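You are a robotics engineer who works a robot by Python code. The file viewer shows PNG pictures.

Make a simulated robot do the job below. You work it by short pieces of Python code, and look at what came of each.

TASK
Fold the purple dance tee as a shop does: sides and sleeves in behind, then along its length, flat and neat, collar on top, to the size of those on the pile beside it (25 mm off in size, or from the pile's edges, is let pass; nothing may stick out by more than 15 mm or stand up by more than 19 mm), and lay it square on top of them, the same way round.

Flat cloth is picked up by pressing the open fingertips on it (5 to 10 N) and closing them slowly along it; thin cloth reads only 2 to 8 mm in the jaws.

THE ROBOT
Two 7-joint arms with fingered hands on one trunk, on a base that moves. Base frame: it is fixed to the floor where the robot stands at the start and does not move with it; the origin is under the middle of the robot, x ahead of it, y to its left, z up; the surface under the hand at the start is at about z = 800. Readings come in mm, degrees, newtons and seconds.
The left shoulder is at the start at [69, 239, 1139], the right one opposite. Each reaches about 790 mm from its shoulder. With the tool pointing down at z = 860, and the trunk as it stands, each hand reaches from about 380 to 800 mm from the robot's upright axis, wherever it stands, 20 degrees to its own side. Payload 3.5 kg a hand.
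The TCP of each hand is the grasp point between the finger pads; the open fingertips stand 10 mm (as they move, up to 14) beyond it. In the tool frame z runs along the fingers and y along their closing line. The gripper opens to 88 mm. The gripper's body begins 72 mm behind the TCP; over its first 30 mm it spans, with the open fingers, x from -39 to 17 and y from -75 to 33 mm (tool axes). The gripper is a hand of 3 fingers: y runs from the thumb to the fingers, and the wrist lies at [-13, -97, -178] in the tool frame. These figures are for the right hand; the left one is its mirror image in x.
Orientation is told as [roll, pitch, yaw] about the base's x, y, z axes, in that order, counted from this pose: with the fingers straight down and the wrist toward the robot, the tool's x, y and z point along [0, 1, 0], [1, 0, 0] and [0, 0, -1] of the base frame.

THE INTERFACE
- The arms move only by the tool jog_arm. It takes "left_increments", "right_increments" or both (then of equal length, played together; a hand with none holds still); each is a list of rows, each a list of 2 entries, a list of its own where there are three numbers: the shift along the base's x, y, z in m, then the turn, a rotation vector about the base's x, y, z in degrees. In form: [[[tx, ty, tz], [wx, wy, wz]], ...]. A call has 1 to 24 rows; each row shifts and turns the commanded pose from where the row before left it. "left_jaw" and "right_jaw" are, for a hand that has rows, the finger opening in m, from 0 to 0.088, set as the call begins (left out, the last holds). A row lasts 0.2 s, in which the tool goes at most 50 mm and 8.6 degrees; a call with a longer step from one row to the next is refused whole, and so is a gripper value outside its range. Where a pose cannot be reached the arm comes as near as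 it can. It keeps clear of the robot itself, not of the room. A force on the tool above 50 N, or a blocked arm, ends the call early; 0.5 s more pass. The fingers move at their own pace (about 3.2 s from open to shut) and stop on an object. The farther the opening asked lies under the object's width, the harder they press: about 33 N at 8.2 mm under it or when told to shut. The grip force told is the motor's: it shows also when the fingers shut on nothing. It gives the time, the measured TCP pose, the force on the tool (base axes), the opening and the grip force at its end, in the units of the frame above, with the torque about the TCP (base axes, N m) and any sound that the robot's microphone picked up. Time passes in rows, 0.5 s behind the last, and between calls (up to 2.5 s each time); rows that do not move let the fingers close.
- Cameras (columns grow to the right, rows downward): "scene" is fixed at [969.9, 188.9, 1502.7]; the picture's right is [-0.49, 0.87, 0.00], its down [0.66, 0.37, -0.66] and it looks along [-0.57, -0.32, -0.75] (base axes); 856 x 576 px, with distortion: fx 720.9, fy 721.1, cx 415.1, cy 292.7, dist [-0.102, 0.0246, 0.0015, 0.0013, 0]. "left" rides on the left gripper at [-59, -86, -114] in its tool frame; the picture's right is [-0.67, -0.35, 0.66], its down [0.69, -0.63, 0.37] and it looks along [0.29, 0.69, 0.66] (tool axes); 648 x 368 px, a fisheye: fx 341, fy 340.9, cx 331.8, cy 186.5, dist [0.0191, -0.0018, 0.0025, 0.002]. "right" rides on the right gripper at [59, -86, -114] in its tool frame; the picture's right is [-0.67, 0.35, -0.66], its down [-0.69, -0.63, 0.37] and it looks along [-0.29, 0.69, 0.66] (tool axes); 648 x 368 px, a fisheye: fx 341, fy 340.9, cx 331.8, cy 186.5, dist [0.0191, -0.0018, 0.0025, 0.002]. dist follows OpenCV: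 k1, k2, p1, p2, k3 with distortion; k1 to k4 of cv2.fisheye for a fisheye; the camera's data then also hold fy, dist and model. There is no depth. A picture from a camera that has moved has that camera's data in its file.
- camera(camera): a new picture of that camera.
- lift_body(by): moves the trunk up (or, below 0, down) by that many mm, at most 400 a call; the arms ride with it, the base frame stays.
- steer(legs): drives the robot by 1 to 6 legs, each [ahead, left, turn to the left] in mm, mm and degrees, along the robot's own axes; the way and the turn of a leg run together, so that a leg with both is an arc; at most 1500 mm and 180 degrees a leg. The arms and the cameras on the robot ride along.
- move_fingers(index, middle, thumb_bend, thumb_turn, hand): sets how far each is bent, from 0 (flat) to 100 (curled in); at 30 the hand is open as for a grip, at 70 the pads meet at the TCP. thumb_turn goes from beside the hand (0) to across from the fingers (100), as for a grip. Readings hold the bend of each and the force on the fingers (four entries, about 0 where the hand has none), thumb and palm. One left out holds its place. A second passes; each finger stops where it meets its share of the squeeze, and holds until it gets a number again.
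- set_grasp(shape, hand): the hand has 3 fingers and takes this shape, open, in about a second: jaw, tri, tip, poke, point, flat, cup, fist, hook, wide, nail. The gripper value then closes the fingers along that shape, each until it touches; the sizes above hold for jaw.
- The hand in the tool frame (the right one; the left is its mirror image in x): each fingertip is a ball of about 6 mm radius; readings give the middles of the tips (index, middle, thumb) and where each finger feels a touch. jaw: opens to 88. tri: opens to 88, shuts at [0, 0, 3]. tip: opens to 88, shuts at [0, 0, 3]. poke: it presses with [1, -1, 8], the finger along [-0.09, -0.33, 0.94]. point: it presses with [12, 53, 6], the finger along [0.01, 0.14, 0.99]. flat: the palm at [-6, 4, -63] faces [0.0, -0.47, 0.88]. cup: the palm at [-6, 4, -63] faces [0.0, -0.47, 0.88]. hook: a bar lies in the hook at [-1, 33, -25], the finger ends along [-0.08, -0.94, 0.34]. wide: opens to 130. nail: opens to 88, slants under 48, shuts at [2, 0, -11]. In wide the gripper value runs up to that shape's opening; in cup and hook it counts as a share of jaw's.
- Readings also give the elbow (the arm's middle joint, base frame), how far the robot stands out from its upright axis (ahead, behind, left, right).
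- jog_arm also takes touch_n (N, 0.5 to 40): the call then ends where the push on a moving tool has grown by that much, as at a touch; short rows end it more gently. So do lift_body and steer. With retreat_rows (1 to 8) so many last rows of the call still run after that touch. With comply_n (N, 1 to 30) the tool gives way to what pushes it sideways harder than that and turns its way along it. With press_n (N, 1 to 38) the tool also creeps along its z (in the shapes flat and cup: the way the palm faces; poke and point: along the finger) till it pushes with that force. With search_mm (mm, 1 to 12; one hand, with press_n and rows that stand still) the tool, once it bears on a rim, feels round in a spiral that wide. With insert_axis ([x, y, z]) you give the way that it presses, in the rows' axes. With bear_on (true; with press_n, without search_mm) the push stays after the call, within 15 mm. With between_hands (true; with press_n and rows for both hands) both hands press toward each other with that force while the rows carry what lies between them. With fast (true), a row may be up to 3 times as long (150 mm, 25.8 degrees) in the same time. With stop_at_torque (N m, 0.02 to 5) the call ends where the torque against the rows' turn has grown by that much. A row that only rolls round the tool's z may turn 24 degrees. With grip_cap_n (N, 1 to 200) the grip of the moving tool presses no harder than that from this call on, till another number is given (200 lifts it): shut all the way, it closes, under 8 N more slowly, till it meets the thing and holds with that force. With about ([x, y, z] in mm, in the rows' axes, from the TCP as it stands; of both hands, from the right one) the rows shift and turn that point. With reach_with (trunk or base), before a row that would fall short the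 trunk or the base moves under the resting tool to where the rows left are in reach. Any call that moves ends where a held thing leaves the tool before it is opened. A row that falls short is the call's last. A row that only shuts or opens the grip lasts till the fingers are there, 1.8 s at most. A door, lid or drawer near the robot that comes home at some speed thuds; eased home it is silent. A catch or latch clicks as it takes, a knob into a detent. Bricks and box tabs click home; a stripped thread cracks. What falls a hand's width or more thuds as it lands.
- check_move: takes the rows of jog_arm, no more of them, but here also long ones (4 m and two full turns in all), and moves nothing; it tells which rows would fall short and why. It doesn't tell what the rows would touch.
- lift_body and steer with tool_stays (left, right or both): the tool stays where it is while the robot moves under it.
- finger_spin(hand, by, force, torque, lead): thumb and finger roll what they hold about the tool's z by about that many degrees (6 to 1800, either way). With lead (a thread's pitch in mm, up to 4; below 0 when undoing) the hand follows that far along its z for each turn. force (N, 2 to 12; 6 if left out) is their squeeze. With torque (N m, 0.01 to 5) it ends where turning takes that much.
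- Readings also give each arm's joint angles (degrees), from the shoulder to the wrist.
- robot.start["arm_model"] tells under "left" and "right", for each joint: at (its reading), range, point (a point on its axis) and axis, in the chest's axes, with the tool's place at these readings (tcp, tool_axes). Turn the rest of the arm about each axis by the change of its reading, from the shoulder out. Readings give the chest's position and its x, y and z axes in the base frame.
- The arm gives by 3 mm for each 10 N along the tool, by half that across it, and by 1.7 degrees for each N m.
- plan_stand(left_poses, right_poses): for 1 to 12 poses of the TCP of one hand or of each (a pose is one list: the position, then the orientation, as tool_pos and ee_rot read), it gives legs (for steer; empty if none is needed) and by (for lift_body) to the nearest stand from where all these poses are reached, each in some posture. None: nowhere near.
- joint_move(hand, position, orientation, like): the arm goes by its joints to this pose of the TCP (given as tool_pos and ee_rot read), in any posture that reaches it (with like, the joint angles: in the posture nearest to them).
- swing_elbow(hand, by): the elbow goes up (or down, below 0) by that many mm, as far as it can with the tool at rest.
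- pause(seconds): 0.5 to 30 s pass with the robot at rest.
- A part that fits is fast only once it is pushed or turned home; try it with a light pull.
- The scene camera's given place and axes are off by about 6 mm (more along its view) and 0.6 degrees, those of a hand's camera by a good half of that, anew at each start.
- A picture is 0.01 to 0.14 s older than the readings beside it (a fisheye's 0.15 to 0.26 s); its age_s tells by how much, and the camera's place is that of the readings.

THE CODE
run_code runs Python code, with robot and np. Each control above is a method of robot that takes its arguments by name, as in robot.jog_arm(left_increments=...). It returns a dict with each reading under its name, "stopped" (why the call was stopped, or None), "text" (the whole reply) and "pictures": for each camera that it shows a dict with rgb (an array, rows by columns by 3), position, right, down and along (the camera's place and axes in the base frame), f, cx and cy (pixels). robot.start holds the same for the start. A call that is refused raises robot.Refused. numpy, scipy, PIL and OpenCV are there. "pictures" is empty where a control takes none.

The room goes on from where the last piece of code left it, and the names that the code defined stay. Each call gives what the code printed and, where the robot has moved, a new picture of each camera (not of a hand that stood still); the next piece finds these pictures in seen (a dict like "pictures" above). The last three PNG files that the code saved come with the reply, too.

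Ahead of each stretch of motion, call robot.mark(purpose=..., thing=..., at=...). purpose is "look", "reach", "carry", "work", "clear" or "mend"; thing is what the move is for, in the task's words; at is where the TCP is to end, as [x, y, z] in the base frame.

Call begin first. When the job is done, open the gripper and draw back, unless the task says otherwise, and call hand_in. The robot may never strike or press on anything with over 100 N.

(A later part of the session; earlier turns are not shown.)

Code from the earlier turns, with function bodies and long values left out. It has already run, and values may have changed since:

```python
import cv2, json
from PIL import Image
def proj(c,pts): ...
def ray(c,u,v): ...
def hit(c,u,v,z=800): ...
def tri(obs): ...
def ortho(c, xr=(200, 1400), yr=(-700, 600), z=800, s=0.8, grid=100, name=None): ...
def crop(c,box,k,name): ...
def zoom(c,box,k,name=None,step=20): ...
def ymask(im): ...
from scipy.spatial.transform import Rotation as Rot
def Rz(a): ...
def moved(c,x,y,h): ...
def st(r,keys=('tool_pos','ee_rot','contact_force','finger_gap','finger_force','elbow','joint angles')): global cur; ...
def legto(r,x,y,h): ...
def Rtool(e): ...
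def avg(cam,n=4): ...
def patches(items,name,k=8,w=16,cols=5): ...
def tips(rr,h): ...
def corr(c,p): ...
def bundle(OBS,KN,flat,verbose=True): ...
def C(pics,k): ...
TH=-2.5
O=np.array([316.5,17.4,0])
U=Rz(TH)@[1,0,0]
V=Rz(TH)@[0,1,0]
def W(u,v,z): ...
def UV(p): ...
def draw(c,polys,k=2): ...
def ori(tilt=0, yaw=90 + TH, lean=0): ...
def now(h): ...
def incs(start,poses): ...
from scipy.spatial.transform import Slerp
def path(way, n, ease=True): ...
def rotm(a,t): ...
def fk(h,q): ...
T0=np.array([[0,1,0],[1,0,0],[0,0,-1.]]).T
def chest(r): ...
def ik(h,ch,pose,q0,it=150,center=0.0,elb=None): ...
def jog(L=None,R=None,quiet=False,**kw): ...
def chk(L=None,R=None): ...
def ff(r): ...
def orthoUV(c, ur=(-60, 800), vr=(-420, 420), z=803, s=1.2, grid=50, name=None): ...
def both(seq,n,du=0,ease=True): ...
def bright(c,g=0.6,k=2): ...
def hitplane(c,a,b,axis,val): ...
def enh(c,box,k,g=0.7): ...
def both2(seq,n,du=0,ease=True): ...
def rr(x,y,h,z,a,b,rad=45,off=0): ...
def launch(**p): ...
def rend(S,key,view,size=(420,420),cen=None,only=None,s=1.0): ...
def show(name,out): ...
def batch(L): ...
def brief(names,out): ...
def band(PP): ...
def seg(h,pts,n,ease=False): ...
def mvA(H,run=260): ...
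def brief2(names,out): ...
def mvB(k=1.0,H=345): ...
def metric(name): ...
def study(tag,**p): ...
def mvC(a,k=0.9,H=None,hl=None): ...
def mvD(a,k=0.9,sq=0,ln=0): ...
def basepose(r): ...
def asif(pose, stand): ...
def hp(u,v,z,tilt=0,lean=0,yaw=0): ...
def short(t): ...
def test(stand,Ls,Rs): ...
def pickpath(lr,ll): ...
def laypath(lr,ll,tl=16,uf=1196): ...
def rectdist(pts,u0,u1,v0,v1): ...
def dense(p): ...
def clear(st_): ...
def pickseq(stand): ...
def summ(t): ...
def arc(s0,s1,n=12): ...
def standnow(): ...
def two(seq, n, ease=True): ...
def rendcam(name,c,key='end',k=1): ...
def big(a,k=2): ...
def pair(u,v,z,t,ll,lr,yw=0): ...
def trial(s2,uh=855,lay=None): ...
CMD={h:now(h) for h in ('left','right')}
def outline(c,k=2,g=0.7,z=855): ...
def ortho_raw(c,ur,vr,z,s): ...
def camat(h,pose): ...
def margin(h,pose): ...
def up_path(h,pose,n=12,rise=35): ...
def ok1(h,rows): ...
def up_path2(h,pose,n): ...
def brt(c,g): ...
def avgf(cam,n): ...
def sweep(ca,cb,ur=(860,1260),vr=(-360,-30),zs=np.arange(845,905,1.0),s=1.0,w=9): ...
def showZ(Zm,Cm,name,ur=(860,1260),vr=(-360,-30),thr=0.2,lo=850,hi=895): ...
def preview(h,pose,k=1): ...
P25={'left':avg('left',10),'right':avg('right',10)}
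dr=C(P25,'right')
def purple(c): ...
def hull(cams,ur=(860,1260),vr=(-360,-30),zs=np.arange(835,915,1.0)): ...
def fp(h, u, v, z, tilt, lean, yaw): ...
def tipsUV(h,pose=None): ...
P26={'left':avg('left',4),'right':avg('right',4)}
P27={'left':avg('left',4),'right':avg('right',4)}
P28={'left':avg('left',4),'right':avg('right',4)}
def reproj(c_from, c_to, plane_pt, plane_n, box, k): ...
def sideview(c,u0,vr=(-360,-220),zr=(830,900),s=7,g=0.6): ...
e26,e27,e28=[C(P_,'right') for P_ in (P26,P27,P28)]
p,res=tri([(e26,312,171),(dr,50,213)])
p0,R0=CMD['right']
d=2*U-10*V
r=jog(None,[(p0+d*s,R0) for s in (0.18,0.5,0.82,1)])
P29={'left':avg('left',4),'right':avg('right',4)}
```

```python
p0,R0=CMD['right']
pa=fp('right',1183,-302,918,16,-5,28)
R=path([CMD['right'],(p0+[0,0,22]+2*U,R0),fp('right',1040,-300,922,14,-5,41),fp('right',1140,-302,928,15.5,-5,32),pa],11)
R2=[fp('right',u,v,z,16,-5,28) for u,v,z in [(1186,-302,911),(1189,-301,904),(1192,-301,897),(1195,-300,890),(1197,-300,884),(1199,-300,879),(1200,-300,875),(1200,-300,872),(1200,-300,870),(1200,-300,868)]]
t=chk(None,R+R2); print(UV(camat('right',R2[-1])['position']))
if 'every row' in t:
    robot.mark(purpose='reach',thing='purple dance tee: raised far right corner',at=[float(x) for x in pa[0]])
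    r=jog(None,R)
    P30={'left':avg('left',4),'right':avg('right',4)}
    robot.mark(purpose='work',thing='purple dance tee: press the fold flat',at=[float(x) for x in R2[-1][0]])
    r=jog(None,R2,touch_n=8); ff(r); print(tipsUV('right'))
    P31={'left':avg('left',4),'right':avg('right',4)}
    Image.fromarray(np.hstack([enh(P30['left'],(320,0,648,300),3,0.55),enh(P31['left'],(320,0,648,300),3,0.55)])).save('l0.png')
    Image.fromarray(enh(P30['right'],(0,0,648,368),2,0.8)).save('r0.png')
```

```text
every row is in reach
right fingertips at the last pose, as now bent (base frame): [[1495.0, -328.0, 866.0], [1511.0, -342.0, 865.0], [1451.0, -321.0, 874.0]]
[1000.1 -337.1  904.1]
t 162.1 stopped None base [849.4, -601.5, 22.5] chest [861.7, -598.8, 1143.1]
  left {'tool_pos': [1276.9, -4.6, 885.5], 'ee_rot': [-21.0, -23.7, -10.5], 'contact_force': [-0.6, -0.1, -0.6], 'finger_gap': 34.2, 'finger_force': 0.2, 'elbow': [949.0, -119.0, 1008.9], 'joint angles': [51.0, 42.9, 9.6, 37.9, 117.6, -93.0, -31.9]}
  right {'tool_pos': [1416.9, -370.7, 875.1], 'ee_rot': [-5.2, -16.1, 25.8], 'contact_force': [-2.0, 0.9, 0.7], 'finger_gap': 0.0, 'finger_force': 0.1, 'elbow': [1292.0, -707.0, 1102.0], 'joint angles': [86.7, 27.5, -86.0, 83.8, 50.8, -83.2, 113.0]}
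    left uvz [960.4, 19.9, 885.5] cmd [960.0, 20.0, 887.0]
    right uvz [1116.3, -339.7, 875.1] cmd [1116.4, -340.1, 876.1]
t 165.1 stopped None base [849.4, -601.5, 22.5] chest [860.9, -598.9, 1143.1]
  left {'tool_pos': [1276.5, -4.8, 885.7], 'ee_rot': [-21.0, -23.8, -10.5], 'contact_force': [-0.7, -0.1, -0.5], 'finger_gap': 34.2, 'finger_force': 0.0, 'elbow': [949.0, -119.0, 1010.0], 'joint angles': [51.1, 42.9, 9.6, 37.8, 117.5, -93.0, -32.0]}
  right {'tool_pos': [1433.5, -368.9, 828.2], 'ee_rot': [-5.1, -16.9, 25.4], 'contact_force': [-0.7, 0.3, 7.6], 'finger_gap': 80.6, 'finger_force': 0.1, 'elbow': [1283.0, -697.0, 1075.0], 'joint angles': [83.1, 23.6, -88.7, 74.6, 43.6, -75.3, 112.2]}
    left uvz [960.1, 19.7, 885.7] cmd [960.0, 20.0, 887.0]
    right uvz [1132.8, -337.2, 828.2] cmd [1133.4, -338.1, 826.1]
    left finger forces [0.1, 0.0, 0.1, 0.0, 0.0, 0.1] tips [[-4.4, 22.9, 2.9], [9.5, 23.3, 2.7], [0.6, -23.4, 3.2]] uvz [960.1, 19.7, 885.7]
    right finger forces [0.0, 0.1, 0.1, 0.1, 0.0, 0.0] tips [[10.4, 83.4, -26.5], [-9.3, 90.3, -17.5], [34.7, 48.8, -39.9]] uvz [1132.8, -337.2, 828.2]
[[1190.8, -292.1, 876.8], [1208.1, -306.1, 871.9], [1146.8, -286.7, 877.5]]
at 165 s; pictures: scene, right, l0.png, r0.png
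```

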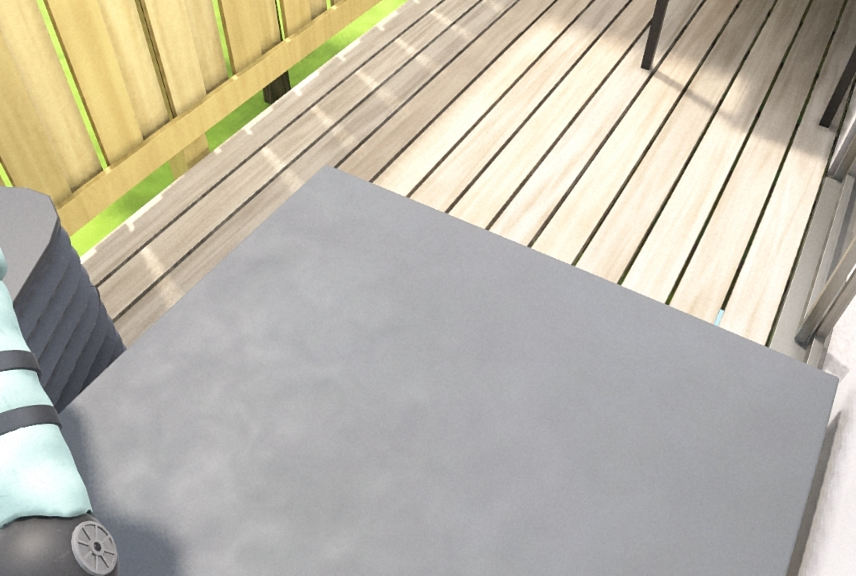

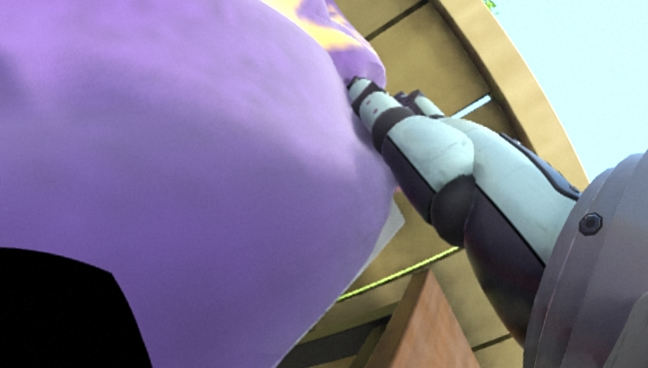

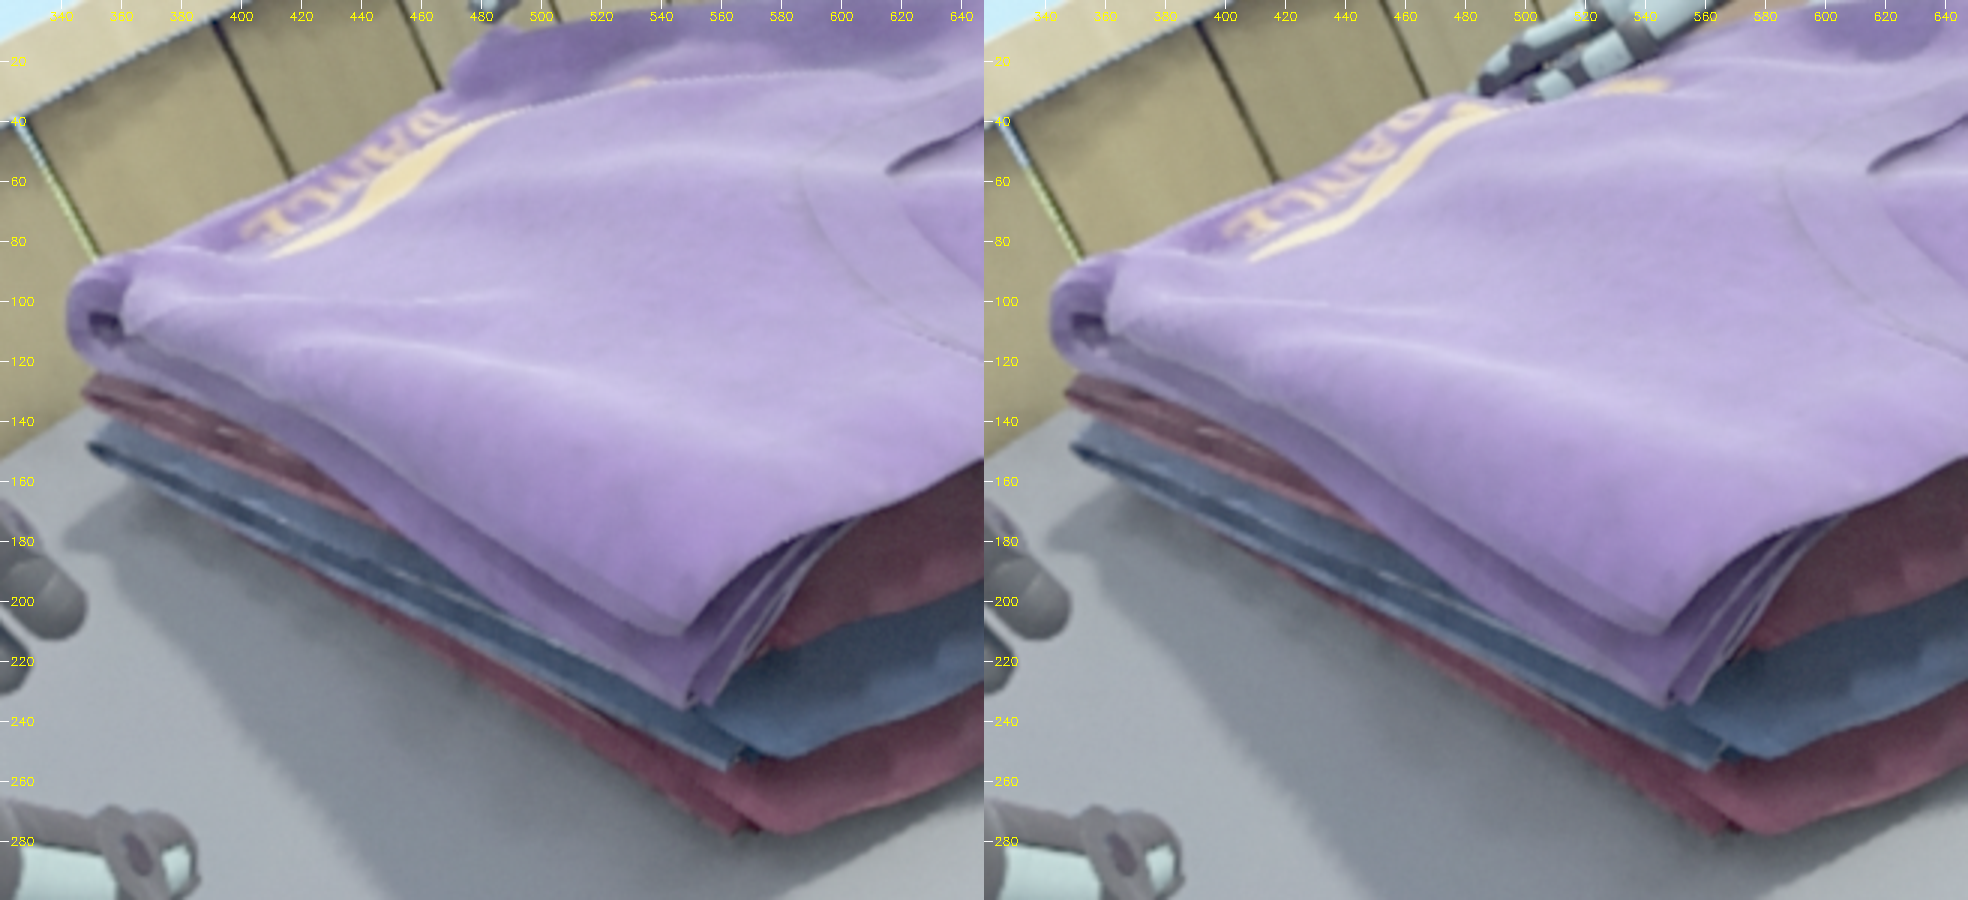

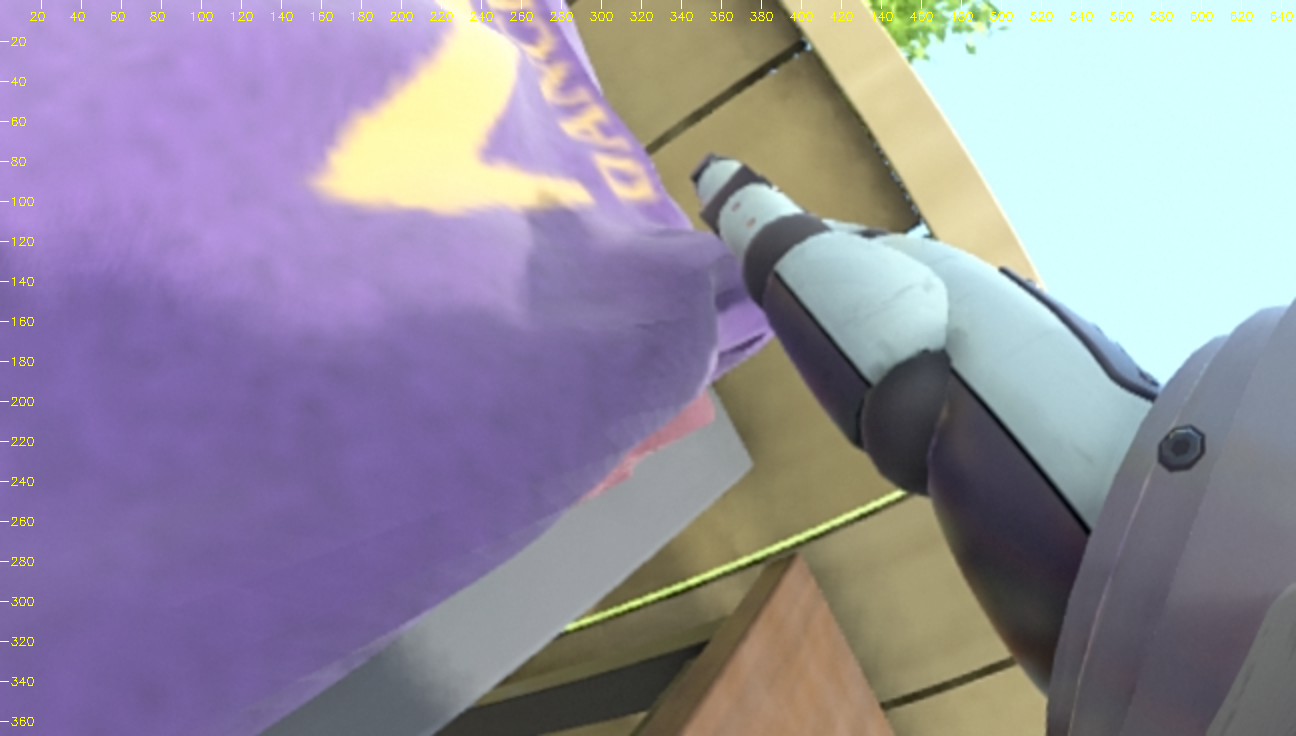

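```python
R=path([CMD['right'],fp('right',1201,-300,876,12,-5,28),fp('right',1201,-300,900,10,-5,27),fp('right',1200,-300,925,9,-5,25)],7)
t=chk(None,R)
if 'every row' in t:
    robot.mark(purpose='clear',thing='purple dance tee: far right corner',at=[float(x) for x in R[-1][0]])
    r=jog(None,R); ff(r)
    P32={'left':avg('left',4),'right':avg('right',4)}
    Image.fromarray(np.hstack([enh(P30['left'],(400,0,560,100),6,0.55),enh(P32['left'],(400,0,560,100),6,0.55)])).save('l0.png')
    Image.fromarray(enh(P32['right'],(0,0,648,368),2,0.8)).save('r0.png')
```

```text
every row is in reach
right fingertips at the last pose, as now bent (base frame): [[1496.0, -327.0, 929.0], [1511.0, -342.0, 924.0], [1452.0, -318.0, 935.0]]
t 167.2 stopped None base [849.4, -601.5, 22.5] chest [861.9, -598.6, 1142.3]
  left {'tool_pos': [1276.9, -4.7, 885.6], 'ee_rot': [-21.0, -23.7, -10.5], 'contact_force': [-1.1, -0.4, -0.9], 'finger_gap': 34.2, 'finger_force': 0.1, 'elbow': [948.0, -119.0, 1008.0], 'joint angles': [50.9, 42.9, 9.6, 38.3, 117.6, -93.0, -31.7]}
  right {'tool_pos': [1428.0, -367.5, 892.1], 'ee_rot': [-5.0, -8.9, 22.6], 'contact_force': [-1.9, -0.5, -0.1], 'finger_gap': 0.0, 'finger_force': 0.0, 'elbow': [1291.0, -693.0, 1120.0], 'joint angles': [90.7, 26.1, -84.0, 76.7, 63.7, -82.9, 106.1]}
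    left uvz [960.4, 19.8, 885.6] cmd [960.0, 20.0, 887.0]
    right uvz [1127.2, -336.1, 892.1] cmd [1127.4, -336.5, 892.7]
    left finger forces [0.0, 0.0, 0.0, 0.0, 0.0, 0.0] tips [[-4.4, 22.9, 2.9], [9.5, 23.3, 2.7], [0.6, -23.4, 3.2]] uvz [960.4, 19.8, 885.6]
    right finger forces [0.1, 0.0, 0.0, 0.0, 0.1, 0.0] tips [[9.9, 79.9, -20.3], [-8.7, 88.5, -16.1], [33.6, 47.0, -40.1]] uvz [1127.2, -336.1, 892.1]
at 167 s; pictures: scene, right, l0.png, r0.png
```

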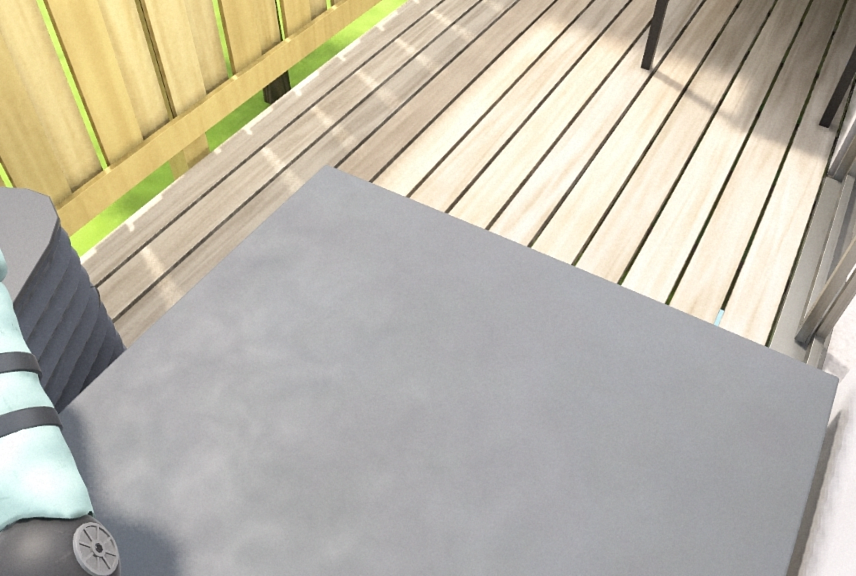

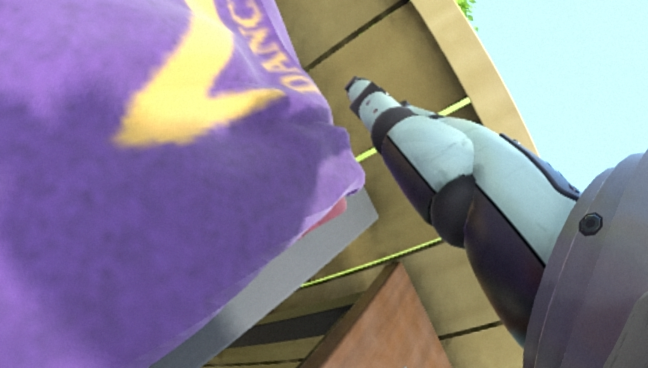

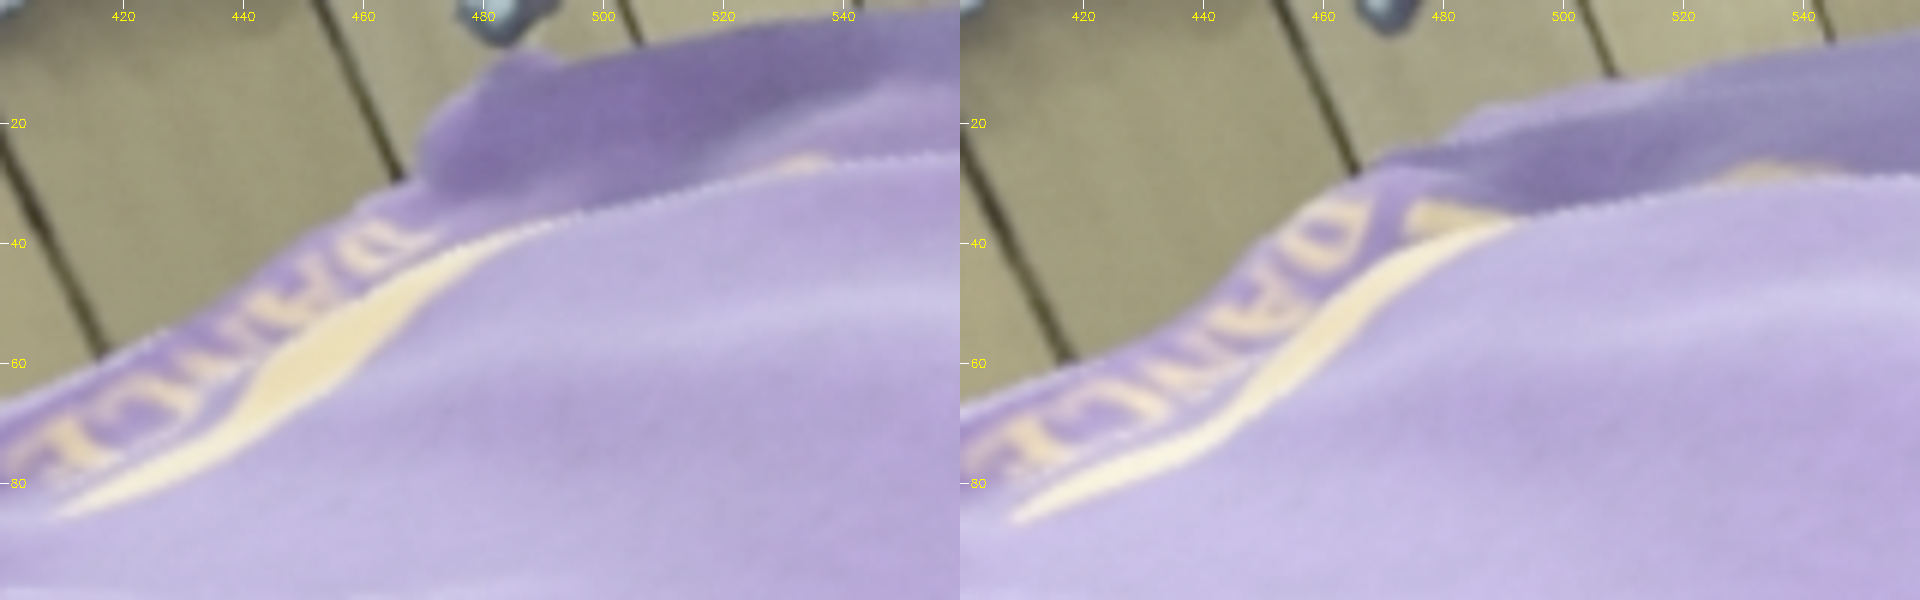

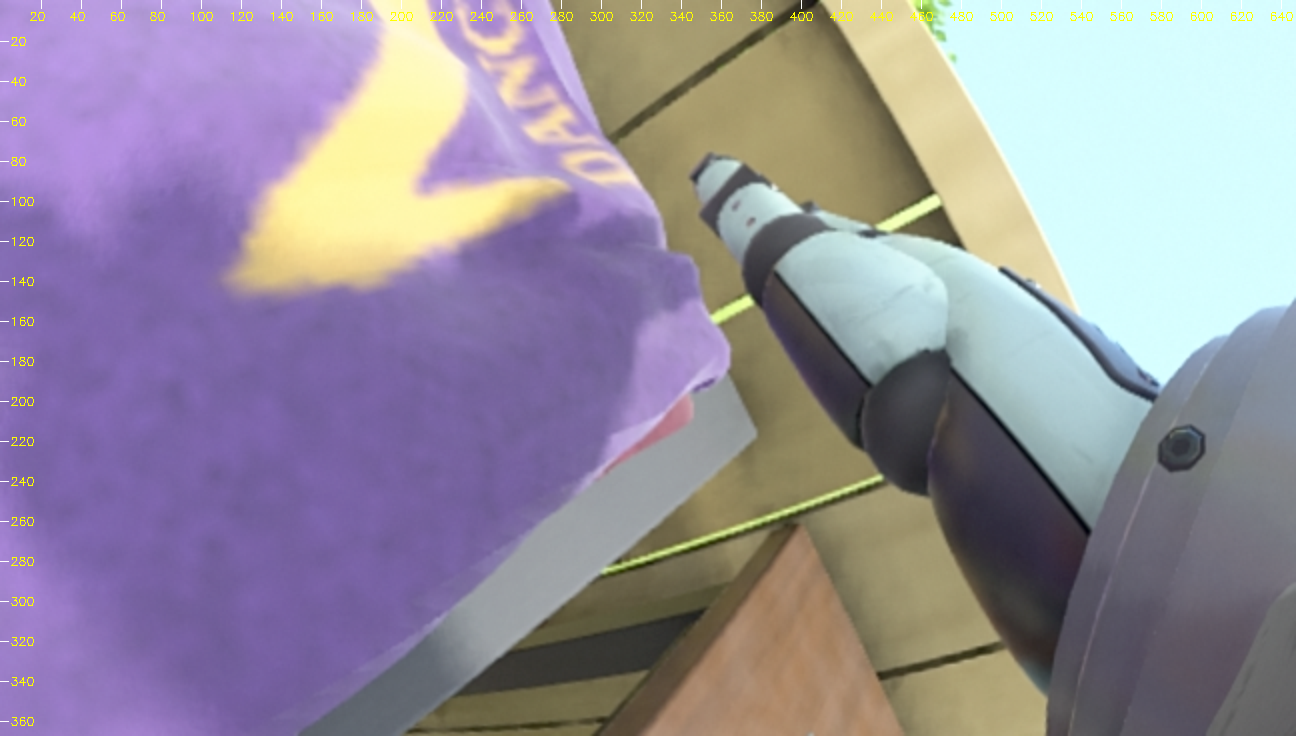

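```python
def skyline(c,xs,y0=0,y1=200):
    a=c['rgb'].astype(float); s=(a[...,2]-a[...,1])/(a[...,1]+10); out=[]
    for x in xs:
        col=s[y0:y1,x]; k=np.where((col[:-2]>0.1)&(col[1:-1]>0.1)&(col[2:]>0.1))[0]
        if len(k) and k[0]>0: i=k[0]; f=(0.0-col[i-1])/(col[i]-col[i-1]) if col[i-1]<0 else 0; out.append((x,y0+i-1+f))
    return out
def onplane(c,x,y,axis,val):
    d=ray(c,x,y); p=UV(c['position']); dd=np.array([d@U,d@V,d[2]]); t_=(val-p[axis])/dd[axis]; return p+t_*dd
for P_ in (P25,P30,P32):
    c=C(P_,'left'); sk=skyline(c,range(470,600,8))
    print([onplane(c,x,y,1,-312).round()[[0,2]].astype(int).tolist() for x,y in sk])
    sk=skyline(c,range(344,476,8))
    print('   far',[onplane(c,x,y,0,1192).round()[[1,2]].astype(int).tolist() for x,y in sk])
c=C(P32,'right'); print(UV(c['position']))
for px in [(275,0),(290,40),(303,68),(318,90),(330,112),(333,125),(345,128),(349,147),(363,172),(362,187)]:
    print(px,onplane(c,*px,0,1192).round(),onplane(c,*px,0,1205).round())
print(UV(tri([(c,363,175),(C(P32,'left'),487,18)])[0]),UV(tri([(c,345,130),(C(P32,'left'),473,25)])[0]),UV(tri([(c,318,92),(C(P32,'left'),462,31)])[0]))
print('pink corner',UV(hit(c,346,212,850)),'edge',[UV(hit(c,*px,878)).round().tolist() for px in [(300,235),(250,280),(200,325),(150,366)]])
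```

```text
[[1227, 894], [1204, 903], [1185, 907], [1172, 902], [1156, 902], [1142, 902], [1128, 903], [1114, 903], [1102, 902]]
   far [[-81, 900], [-92, 901], [-101, 898], [-111, 896], [-122, 895], [-133, 894], [-183, 960], [-155, 891], [-167, 890], [-180, 890], [-192, 888], [-205, 888], [-219, 889], [-234, 891], [-249, 890], [-265, 891], [-287, 902]]
[[1229, 892], [1195, 919], [1173, 902], [1158, 901], [1143, 901], [1129, 901], [1116, 901], [1103, 901], [1091, 900], [1080, 899]]
   far [[-79, 898], [-91, 900], [-101, 898], [-110, 895], [-121, 894], [-132, 894], [-183, 960], [-155, 892], [-166, 890], [-179, 890], [-191, 888], [-204, 888], [-219, 889], [-234, 891], [-248, 890], [-264, 891], [-286, 901]]
[[1233, 887], [1214, 887], [1194, 892], [1178, 893], [1162, 894], [1147, 894], [1134, 892], [1119, 894], [1106, 894], [1094, 894], [1082, 893], [1070, 894], [1059, 894], [1048, 895]]
   far [[-79, 897], [-91, 900], [-101, 898], [-110, 895], [-121, 894], [-132, 894], [-183, 960], [-155, 891], [-166, 890], [-178, 888], [-190, 886], [-203, 885], [-217, 886], [-233, 890], [-244, 883], [-265, 893]]
[1003.6 -323.8  984.2]
(275, 0) [1192. -189.  899.] [1205. -180.  893.]
(290, 40) [1192. -221.  894.] [1205. -214.  888.]
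(303, 68) [1192. -244.  893.] [1205. -238.  886.]
(318, 90) [1192. -262.  895.] [1205. -257.  888.]
(330, 112) [1192. -278.  895.] [1205. -275.  889.]
(333, 125) [1192. -286.  892.] [1205. -283.  886.]
(345, 128) [1192. -292.  899.] [1205. -289.  893.]
(349, 147) [1192. -303.  895.] [1205. -302.  889.]
(363, 172) [1192. -321.  896.] [1205. -320.  890.]
(362, 187) [1192. -328.  891.] [1205. -329.  884.]
[1203.1 -322.1  889.8] [1202.8 -291.2  891.8] [1194.  -262.4  892.6]
pink corner [1229.4 -341.2  850. ] edge [[1133.0, -335.0, 878.0], [1092.0, -340.0, 878.0], [1062.0, -343.0, 878.0], [1038.0, -345.0, 878.0]]
at 167 s; pictures: none, as the robot has not moved
```

```python
sk=skyline(dr,range(10,310,12))
for v in (-72,-85): print(v,[onplane(dr,x,y,1,v).round()[[0,2]].astype(int).tolist() for x,y in sk])
# the crest of the left roll, seen as a light line from the left camera
for P_,pts in ((P25,[(380,104),(420,113),(460,123),(500,134),(540,146),(570,156)]),(P32,[(420,113),(460,115),(500,122),(540,133),(570,146)])):
    c=C(P_,'left')
    for v in (-72,-85): print(v,[onplane(c,x,y,1,v).round()[[0,2]].astype(int).tolist() for x,y in pts])
c=C(P32,'left'); Image.fromarray(enh(c,(320,0,648,300),4,0.55)).save('l0.png')
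```

```text
-72 [[909, 885], [920, 889], [933, 889], [945, 890], [958, 891], [972, 891], [986, 891], [1000, 892], [1015, 892], [1030, 892], [1047, 890], [1063, 892], [1081, 893], [1100, 891], [1119, 891], [1139, 893], [1161, 893], [1185, 892], [1205, 900], [1238, 891], [1276, 879], [1316, 869], [1366, 852], [1422, 835], [1479, 824]]
-85 [[907, 888], [918, 891], [929, 892], [942, 893], [954, 894], [967, 894], [980, 894], [994, 895], [1008, 895], [1024, 894], [1040, 893], [1055, 895], [1072, 896], [1091, 894], [1109, 894], [1129, 895], [1150, 896], [1173, 895], [1192, 903], [1224, 894], [1260, 882], [1299, 873], [1347, 857], [1401, 840], [1456, 829]]
-72 [[1087, 894], [1027, 891], [985, 888], [953, 886], [927, 885], [911, 883]]
-85 [[1122, 885], [1053, 881], [1005, 878], [969, 876], [941, 874], [922, 873]]
-72 [[1027, 891], [982, 894], [950, 893], [926, 892], [911, 888]]
-85 [[1054, 881], [1003, 884], [967, 884], [939, 882], [921, 878]]
at 167 s; pictures: l0.png
```

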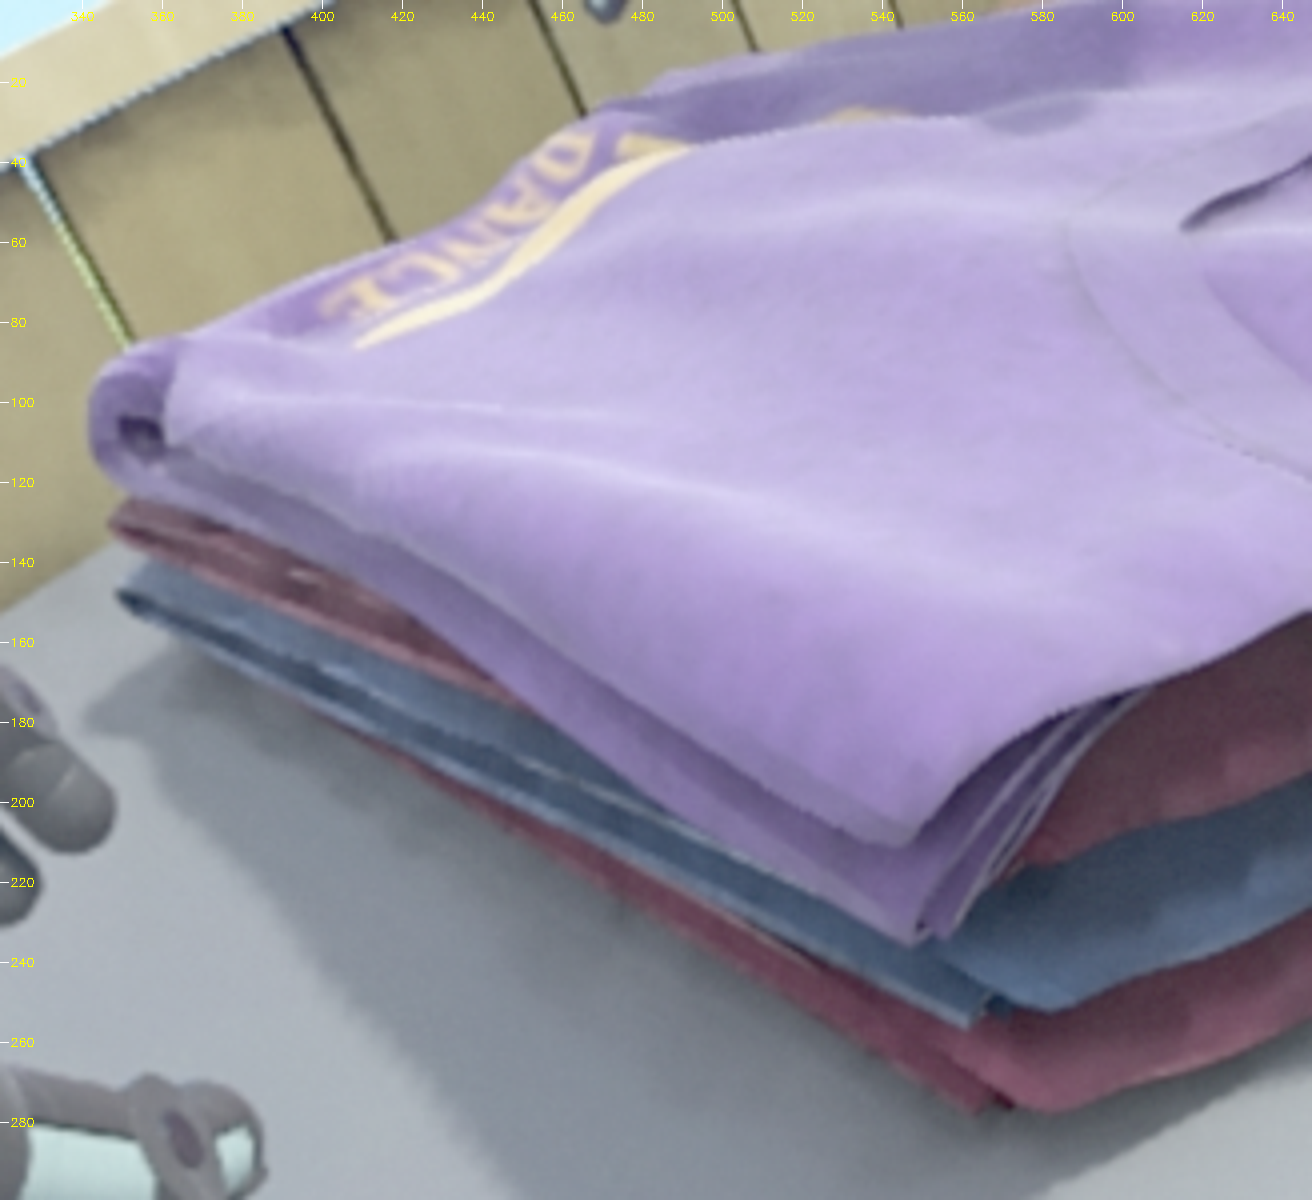

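```python
robot.mark(purpose='reach',thing='purple dance tee: flat hand for the left fold',at=[float(x) for x in W(900,-75,830)])
r=robot.set_grasp(shape='flat',hand='left'); st(r); ff(r)
TIPF={'right':np.array([0.6,84.5,-18.5]),'left':np.array([-0.6,84.5,-18.5])}
def fq(h,u,v,z,tilt,roll,yaw):  # pitch first, then roll about the fingers' line
    Rr=Rot.from_euler('z',TH+yaw,degrees=True)*Rot.from_euler('x',roll,degrees=True)*Rot.from_euler('y',-tilt,degrees=True)
    return (W(u,v,z)-Rr.as_matrix()@T0@TIPF[h],Rr)
def parts(h,pose):
    p,Rr=pose; M_=Rr.as_matrix()@T0; s=1 if h=='right' else -1
    pts={'idx':(9.9,80,-20.5),'mid':(-8.7,89,-16.5),'thumb':(34,47,-40),'palm':(-6,4,-63),'cam':(59,-86,-114),'wrist':(-13,-97,-178)}
    return {k:UV(p+M_@np.array([s*x,y,z])).round().astype(int).tolist() for k,(x,y,z) in pts.items()}
for q in [(985,-88,868,22,-12,-10),(985,-88,868,22,-5,-25),(1060,-85,868,22,-15,-8),(1135,-90,868,22,-18,0),(1212,-90,868,20,-18,3),(1215,-125,868,12,0,5),(1215,-158,868,12,0,5)]:
    po=fq('left',*q); print(q,parts('left',po),ok1('left',[fq('left',q[0],q[1],930,*q[3:]),po])[:90])
c=C(P32,'left')
print([onplane(c,x,y,1,-222).round()[[0,2]].astype(int).tolist() for x,y in [(492,36),(520,30),(545,29),(580,24),(620,22)]])
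print([onplane(c,x,y,1,-165).round()[[0,2]].astype(int).tolist() for x,y in [(480,55),(520,52),(545,48),(580,53)]])
```

```text
t 168.1 stopped None base [849.4, -601.5, 22.5] chest [861.9, -598.6, 1142.3]
  left {'tool_pos': [1276.9, -4.6, 885.6], 'ee_rot': [-21.0, -23.7, -10.5], 'contact_force': [-1.2, -0.5, -1.0], 'finger_gap': 80.6, 'finger_force': 0.1, 'elbow': [948.0, -119.0, 1008.0], 'joint angles': [50.9, 43.0, 9.6, 38.3, 117.6, -93.0, -31.7]}
  right {'tool_pos': [1428.0, -367.4, 891.9], 'ee_rot': [-5.0, -8.9, 22.6], 'contact_force': [-2.1, -0.3, 0.1], 'finger_gap': 0.0, 'finger_force': 0.0, 'elbow': [1291.0, -693.0, 1120.0], 'joint angles': [90.6, 26.1, -84.1, 76.7, 63.6, -82.9, 106.1]}
    left finger forces [0.0, 0.1, 0.0, 0.0, 0.0, 0.1] tips [[-10.2, 77.6, -17.8], [9.1, 84.5, -9.9], [-40.2, 44.0, -37.5]] uvz [960.4, 19.9, 885.6]
    right finger forces [0.0, 0.0, 0.0, 0.0, 0.0, 0.0] tips [[9.9, 79.9, -20.3], [-8.7, 88.5, -16.1], [33.6, 47.0, -40.1]] uvz [1127.2, -336.0, 891.9]
(985, -88, 868, 22, -12, -10) {'idx': [979, -96, 870], 'mid': [991, -80, 866], 'thumb': [937, -112, 881], 'palm': [897, -64, 878], 'cam': [785, -106, 904], 'wrist': [766, -19, 943]} every row is in reach
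(985, -88, 868, 22, -5, -25) {'idx': [977, -94, 869], 'mid': [993, -82, 867], 'thumb': [932, -100, 877], 'palm': [905, -43, 878], 'cam': [786, -57, 898], 'wrist': [787, 27, 946]} every row is in reach
(1060, -85, 868, 22, -15, -8) {'idx': [1054, -93, 871], 'mid': [1066, -77, 865], 'thumb': [1013, -110, 882], 'palm': [971, -63, 877], 'cam': [861, -108, 907], 'wrist': [839, -20, 942]} every row is in reach
(1135, -90, 868, 22, -18, 0) {'idx': [1130, -99, 871], 'mid': [1140, -81, 865], 'thumb': [1092, -120, 884], 'palm': [1044, -80, 876], 'cam': [941, -138, 910], 'wrist': [907, -52, 940]} every row is in reach
(1212, -90, 868, 20, -18, 3) {'idx': [1208, -99, 871], 'mid': [1216, -81, 865], 'thumb': [1171, -122, 885], 'palm': [1121, -84, 880], 'cam': [1022, -146, 916], 'wrist': [985, -62, 947]} every row is in reach
(1215, -125, 868, 12, 0, 5) {'idx': [1211, -135, 869], 'mid': [1219, -115, 867], 'thumb': [1177, -162, 881], 'palm': [1127, -126, 895], 'cam': [1034, -199, 926], 'wrist': [1004, -130, 986]} every row is in reach
(1215, -158, 868, 12, 0, 5) {'idx': [1211, -168, 869], 'mid': [1219, -148, 867], 'thumb': [1177, -195, 881], 'palm': [1127, -159, 895], 'cam': [1034, -232, 926], 'wrist': [1004, -163, 986]} every row is in reach
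[[1099, 892], [1058, 894], [1029, 893], [991, 895], [955, 894]]
[[1060, 893], [1013, 893], [988, 896], [960, 892]]
at 168 s; pictures: scene, left
```

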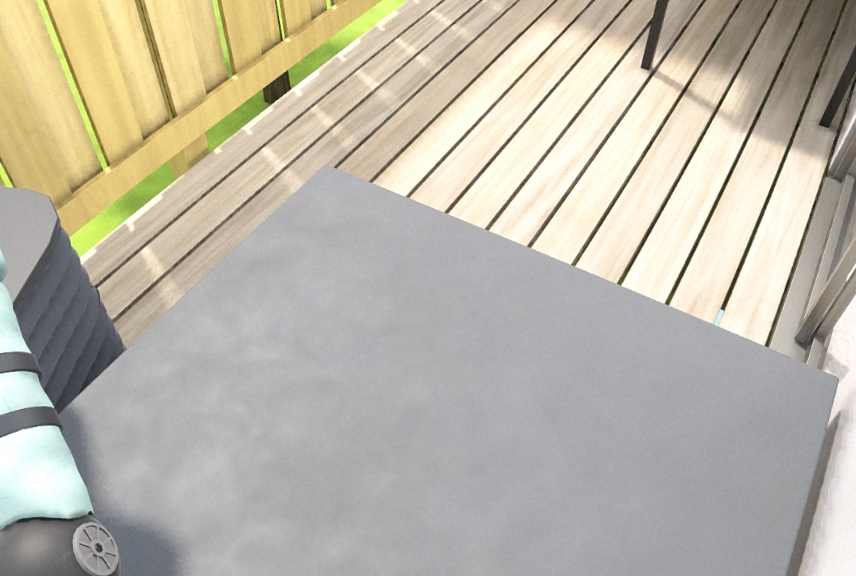

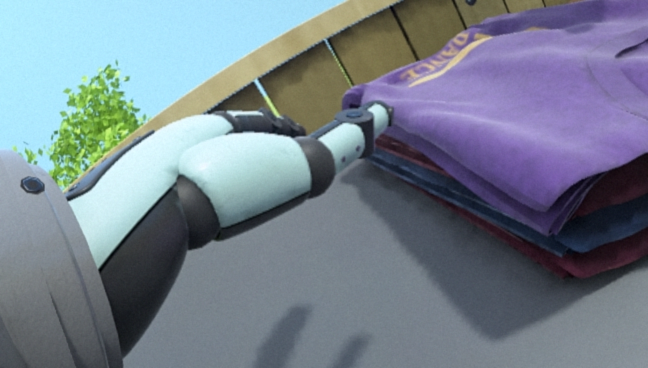

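```python
print(parts('left',CMD['left']))
def hop(h,start,q,nup=3,ndown=3,lift=912,z0=None):
    # from a pose (pressed or free) over to above q, then down to q
    qa=list(q); qa[2]=lift
    p0,R0=start; tz=UV(p0+R0.as_matrix()@T0@TIPF[h])[2]; top=fq(h,*qa); end=fq(h,*q)
    way=[start]
    if tz<lift-15: way.append((p0+[0,0,lift-8-tz]+(top[0]-p0)*[0.12,0.12,0],Slerp([0,1],Rot.concatenate([R0,top[1]]))(0.12)))
    way.append((top[0]+(p0-top[0])*[0.12,0.12,0],Slerp([0,1],Rot.concatenate([R0,top[1]]))(0.9)))
    rows=path(way,nup,ease=False)
    zs={2:[0.45,1],3:[0.35,0.78,1],4:[0.28,0.62,0.88,1]}[ndown]
    return rows+[(top[0]+(end[0]-top[0])*s,end[1]) for s in zs]
L=hop('left',CMD['left'],(985,-85,869,22,-10,-12),5,4); L+=[L[-1]]*2
R=hop('right',CMD['right'],(1212,-264,868,11,0,14),5,4); R+=[R[-1]]*2
print(parts('right',R[-1]))
t=chk(L,R)
if 'every row' in t:
    robot.mark(purpose='work',thing='purple dance tee: pat the folds flat',at=[float(x) for x in L[-1][0]])
    r=jog(L,R); ff(r); print(tipsUV('left'),tipsUV('right'))
```

```text
{'idx': [1023, 9, 940], 'mid': [1038, 23, 934], 'thumb': [980, 0, 951], 'palm': [945, 51, 940], 'cam': [829, 24, 969], 'wrist': [818, 117, 995]}
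{'idx': [1205, -256, 869], 'mid': [1219, -272, 867], 'thumb': [1164, -242, 882], 'palm': [1129, -292, 896], 'cam': [1018, -252, 929], 'wrist': [1013, -328, 990]}
every row is in reach
left fingertips at the last pose, as now bent (base frame): [[1289.0, -119.0, 866.0], [1302.0, -104.0, 858.0], [1245.0, -137.0, 877.0]]
right fingertips at the last pose, as now bent (base frame): [[1510.0, -291.0, 867.0], [1523.0, -308.0, 865.0], [1469.0, -275.0, 881.0]]
t 170.8 stopped None base [849.4, -601.5, 22.5] chest [860.9, -599.2, 1142.4]
  left {'tool_pos': [1226.1, -100.9, 821.6], 'ee_rot': [-10.5, -22.2, -10.3], 'contact_force': [-0.6, 2.3, 5.0], 'finger_gap': 80.6, 'finger_force': 0.1, 'elbow': [832.0, -167.0, 906.0], 'joint angles': [20.4, 35.9, 8.3, 86.3, 98.7, -72.0, -21.4]}
  right {'tool_pos': [1438.2, -314.9, 834.5], 'ee_rot': [-0.1, -11.7, 11.8], 'contact_force': [-0.8, 0.0, 3.3], 'finger_gap': 0.0, 'finger_force': 0.2, 'elbow': [1243.0, -620.0, 1074.0], 'joint angles': [86.9, 7.9, -84.8, 48.9, 55.2, -75.4, 110.9]}
    left uvz [913.9, -78.5, 821.6] cmd [913.5, -77.9, 820.8]
    right uvz [1135.1, -283.1, 834.5] cmd [1135.1, -283.8, 833.7]
    left finger forces [0.0, 0.0, 0.0, 0.0, 0.0, 0.0] tips [[-9.2, 81.7, -20.1], [8.8, 91.1, -19.4], [-33.8, 47.5, -38.9]] uvz [913.9, -78.5, 821.6]
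    right finger forces [0.0, 0.0, 0.1, 0.1, 0.1, 0.0] tips [[9.5, 82.6, -21.7], [-8.7, 88.5, -16.1], [33.6, 47.0, -40.1]] uvz [1135.1, -283.1, 834.5]
[[980.1, -93.0, 872.3], [992.6, -77.0, 872.2], [937.3, -108.1, 880.7]] [[1206.9, -254.9, 872.5], [1218.1, -270.9, 868.2], [1163.5, -241.1, 883.2]]
at 171 s; pictures: scene, right, left
```

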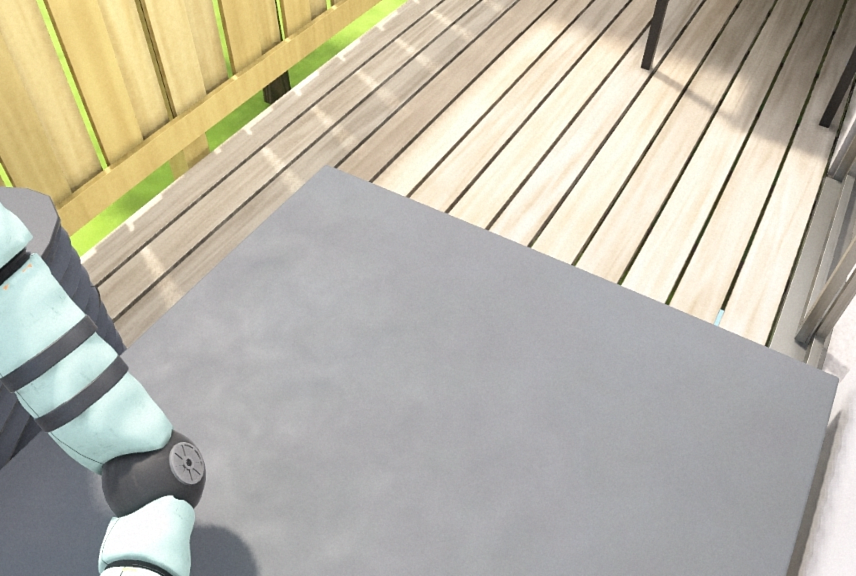

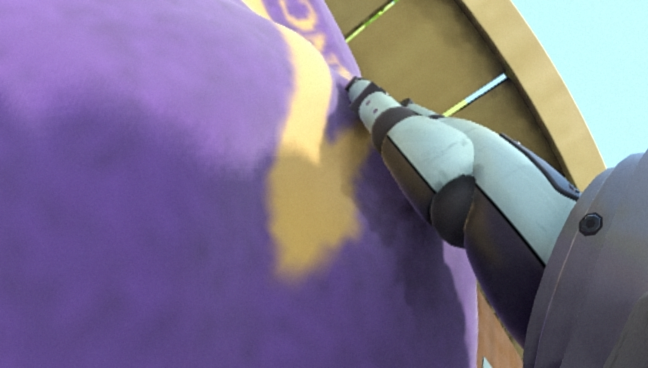

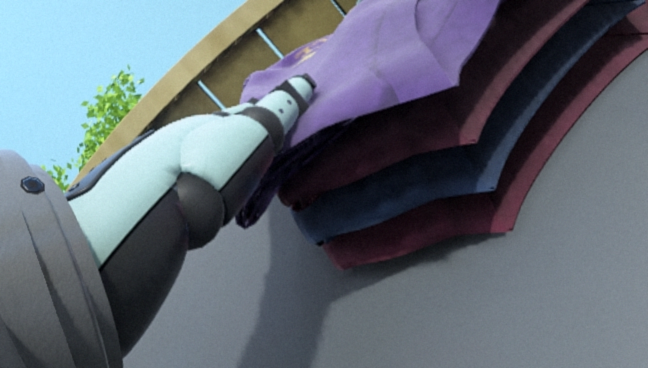

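```python
P33={'left':avg('left',3)}
p0,R0=CMD['left']; d=2*U-13*V
L=[(p0+d*s+[0,0,-1*min(1,3*s)],R0) for s in (0.12,0.35,0.62,0.86,1)]
p1,R1=CMD['right']; R=[(p1+[0,0,-dz],R1) for dz in (1.5,3,3,3,3)]
robot.mark(purpose='work',thing='purple dance tee: slide the left side in',at=[float(x) for x in L[-1][0]])
r=jog(L,R); ff(r); print(tipsUV('left'),tipsUV('right'))
P34={'left':avg('left',3)}
Image.fromarray(np.vstack([sideview(C(P_,'left'),914,vr=(-170,-20),zr=(820,890),s=7,g=0.5) for P_ in (P33,P34)])).save('sv.png')
```

```text
t 172.7 stopped None base [849.4, -601.5, 22.5] chest [860.0, -599.2, 1142.7]
  left {'tool_pos': [1226.8, -112.3, 822.7], 'ee_rot': [-10.7, -22.7, -9.8], 'contact_force': [-1.8, 3.5, 7.4], 'finger_gap': 0.0, 'finger_force': 0.1, 'elbow': [830.0, -174.0, 900.0], 'joint angles': [19.5, 34.3, 8.5, 88.8, 96.4, -71.5, -19.7]}
  right {'tool_pos': [1438.2, -314.7, 833.2], 'ee_rot': [0.0, -12.2, 11.8], 'contact_force': [0.1, 0.5, 5.8], 'finger_gap': 0.0, 'finger_force': 0.1, 'elbow': [1242.0, -619.9, 1073.0], 'joint angles': [86.7, 7.7, -85.0, 48.6, 54.5, -75.0, 111.2]}
    left uvz [915.1, -89.9, 822.7] cmd [915.5, -90.9, 819.8]
    right uvz [1135.1, -282.9, 833.2] cmd [1135.1, -283.8, 830.7]
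    left finger forces [0.0, 0.0, 0.0, 0.0, 0.0, 0.0] tips [[-9.2, 81.7, -20.1], [12.1, 90.2, -17.2], [-33.8, 47.5, -38.9]] uvz [915.1, -89.9, 822.7]
    right finger forces [0.0, 0.0, 0.1, 0.1, 0.0, 0.0] tips [[9.9, 81.8, -20.5], [-8.8, 89.5, -16.9], [33.6, 47.0, -40.1]] uvz [1135.1, -282.9, 833.2]
[[981.0, -103.7, 874.0], [993.9, -84.8, 871.0], [938.2, -119.0, 882.1]] [[1206.0, -254.6, 870.5], [1218.6, -270.7, 868.6], [1163.1, -241.0, 882.3]]
at 173 s; pictures: scene, left, sv.png
```

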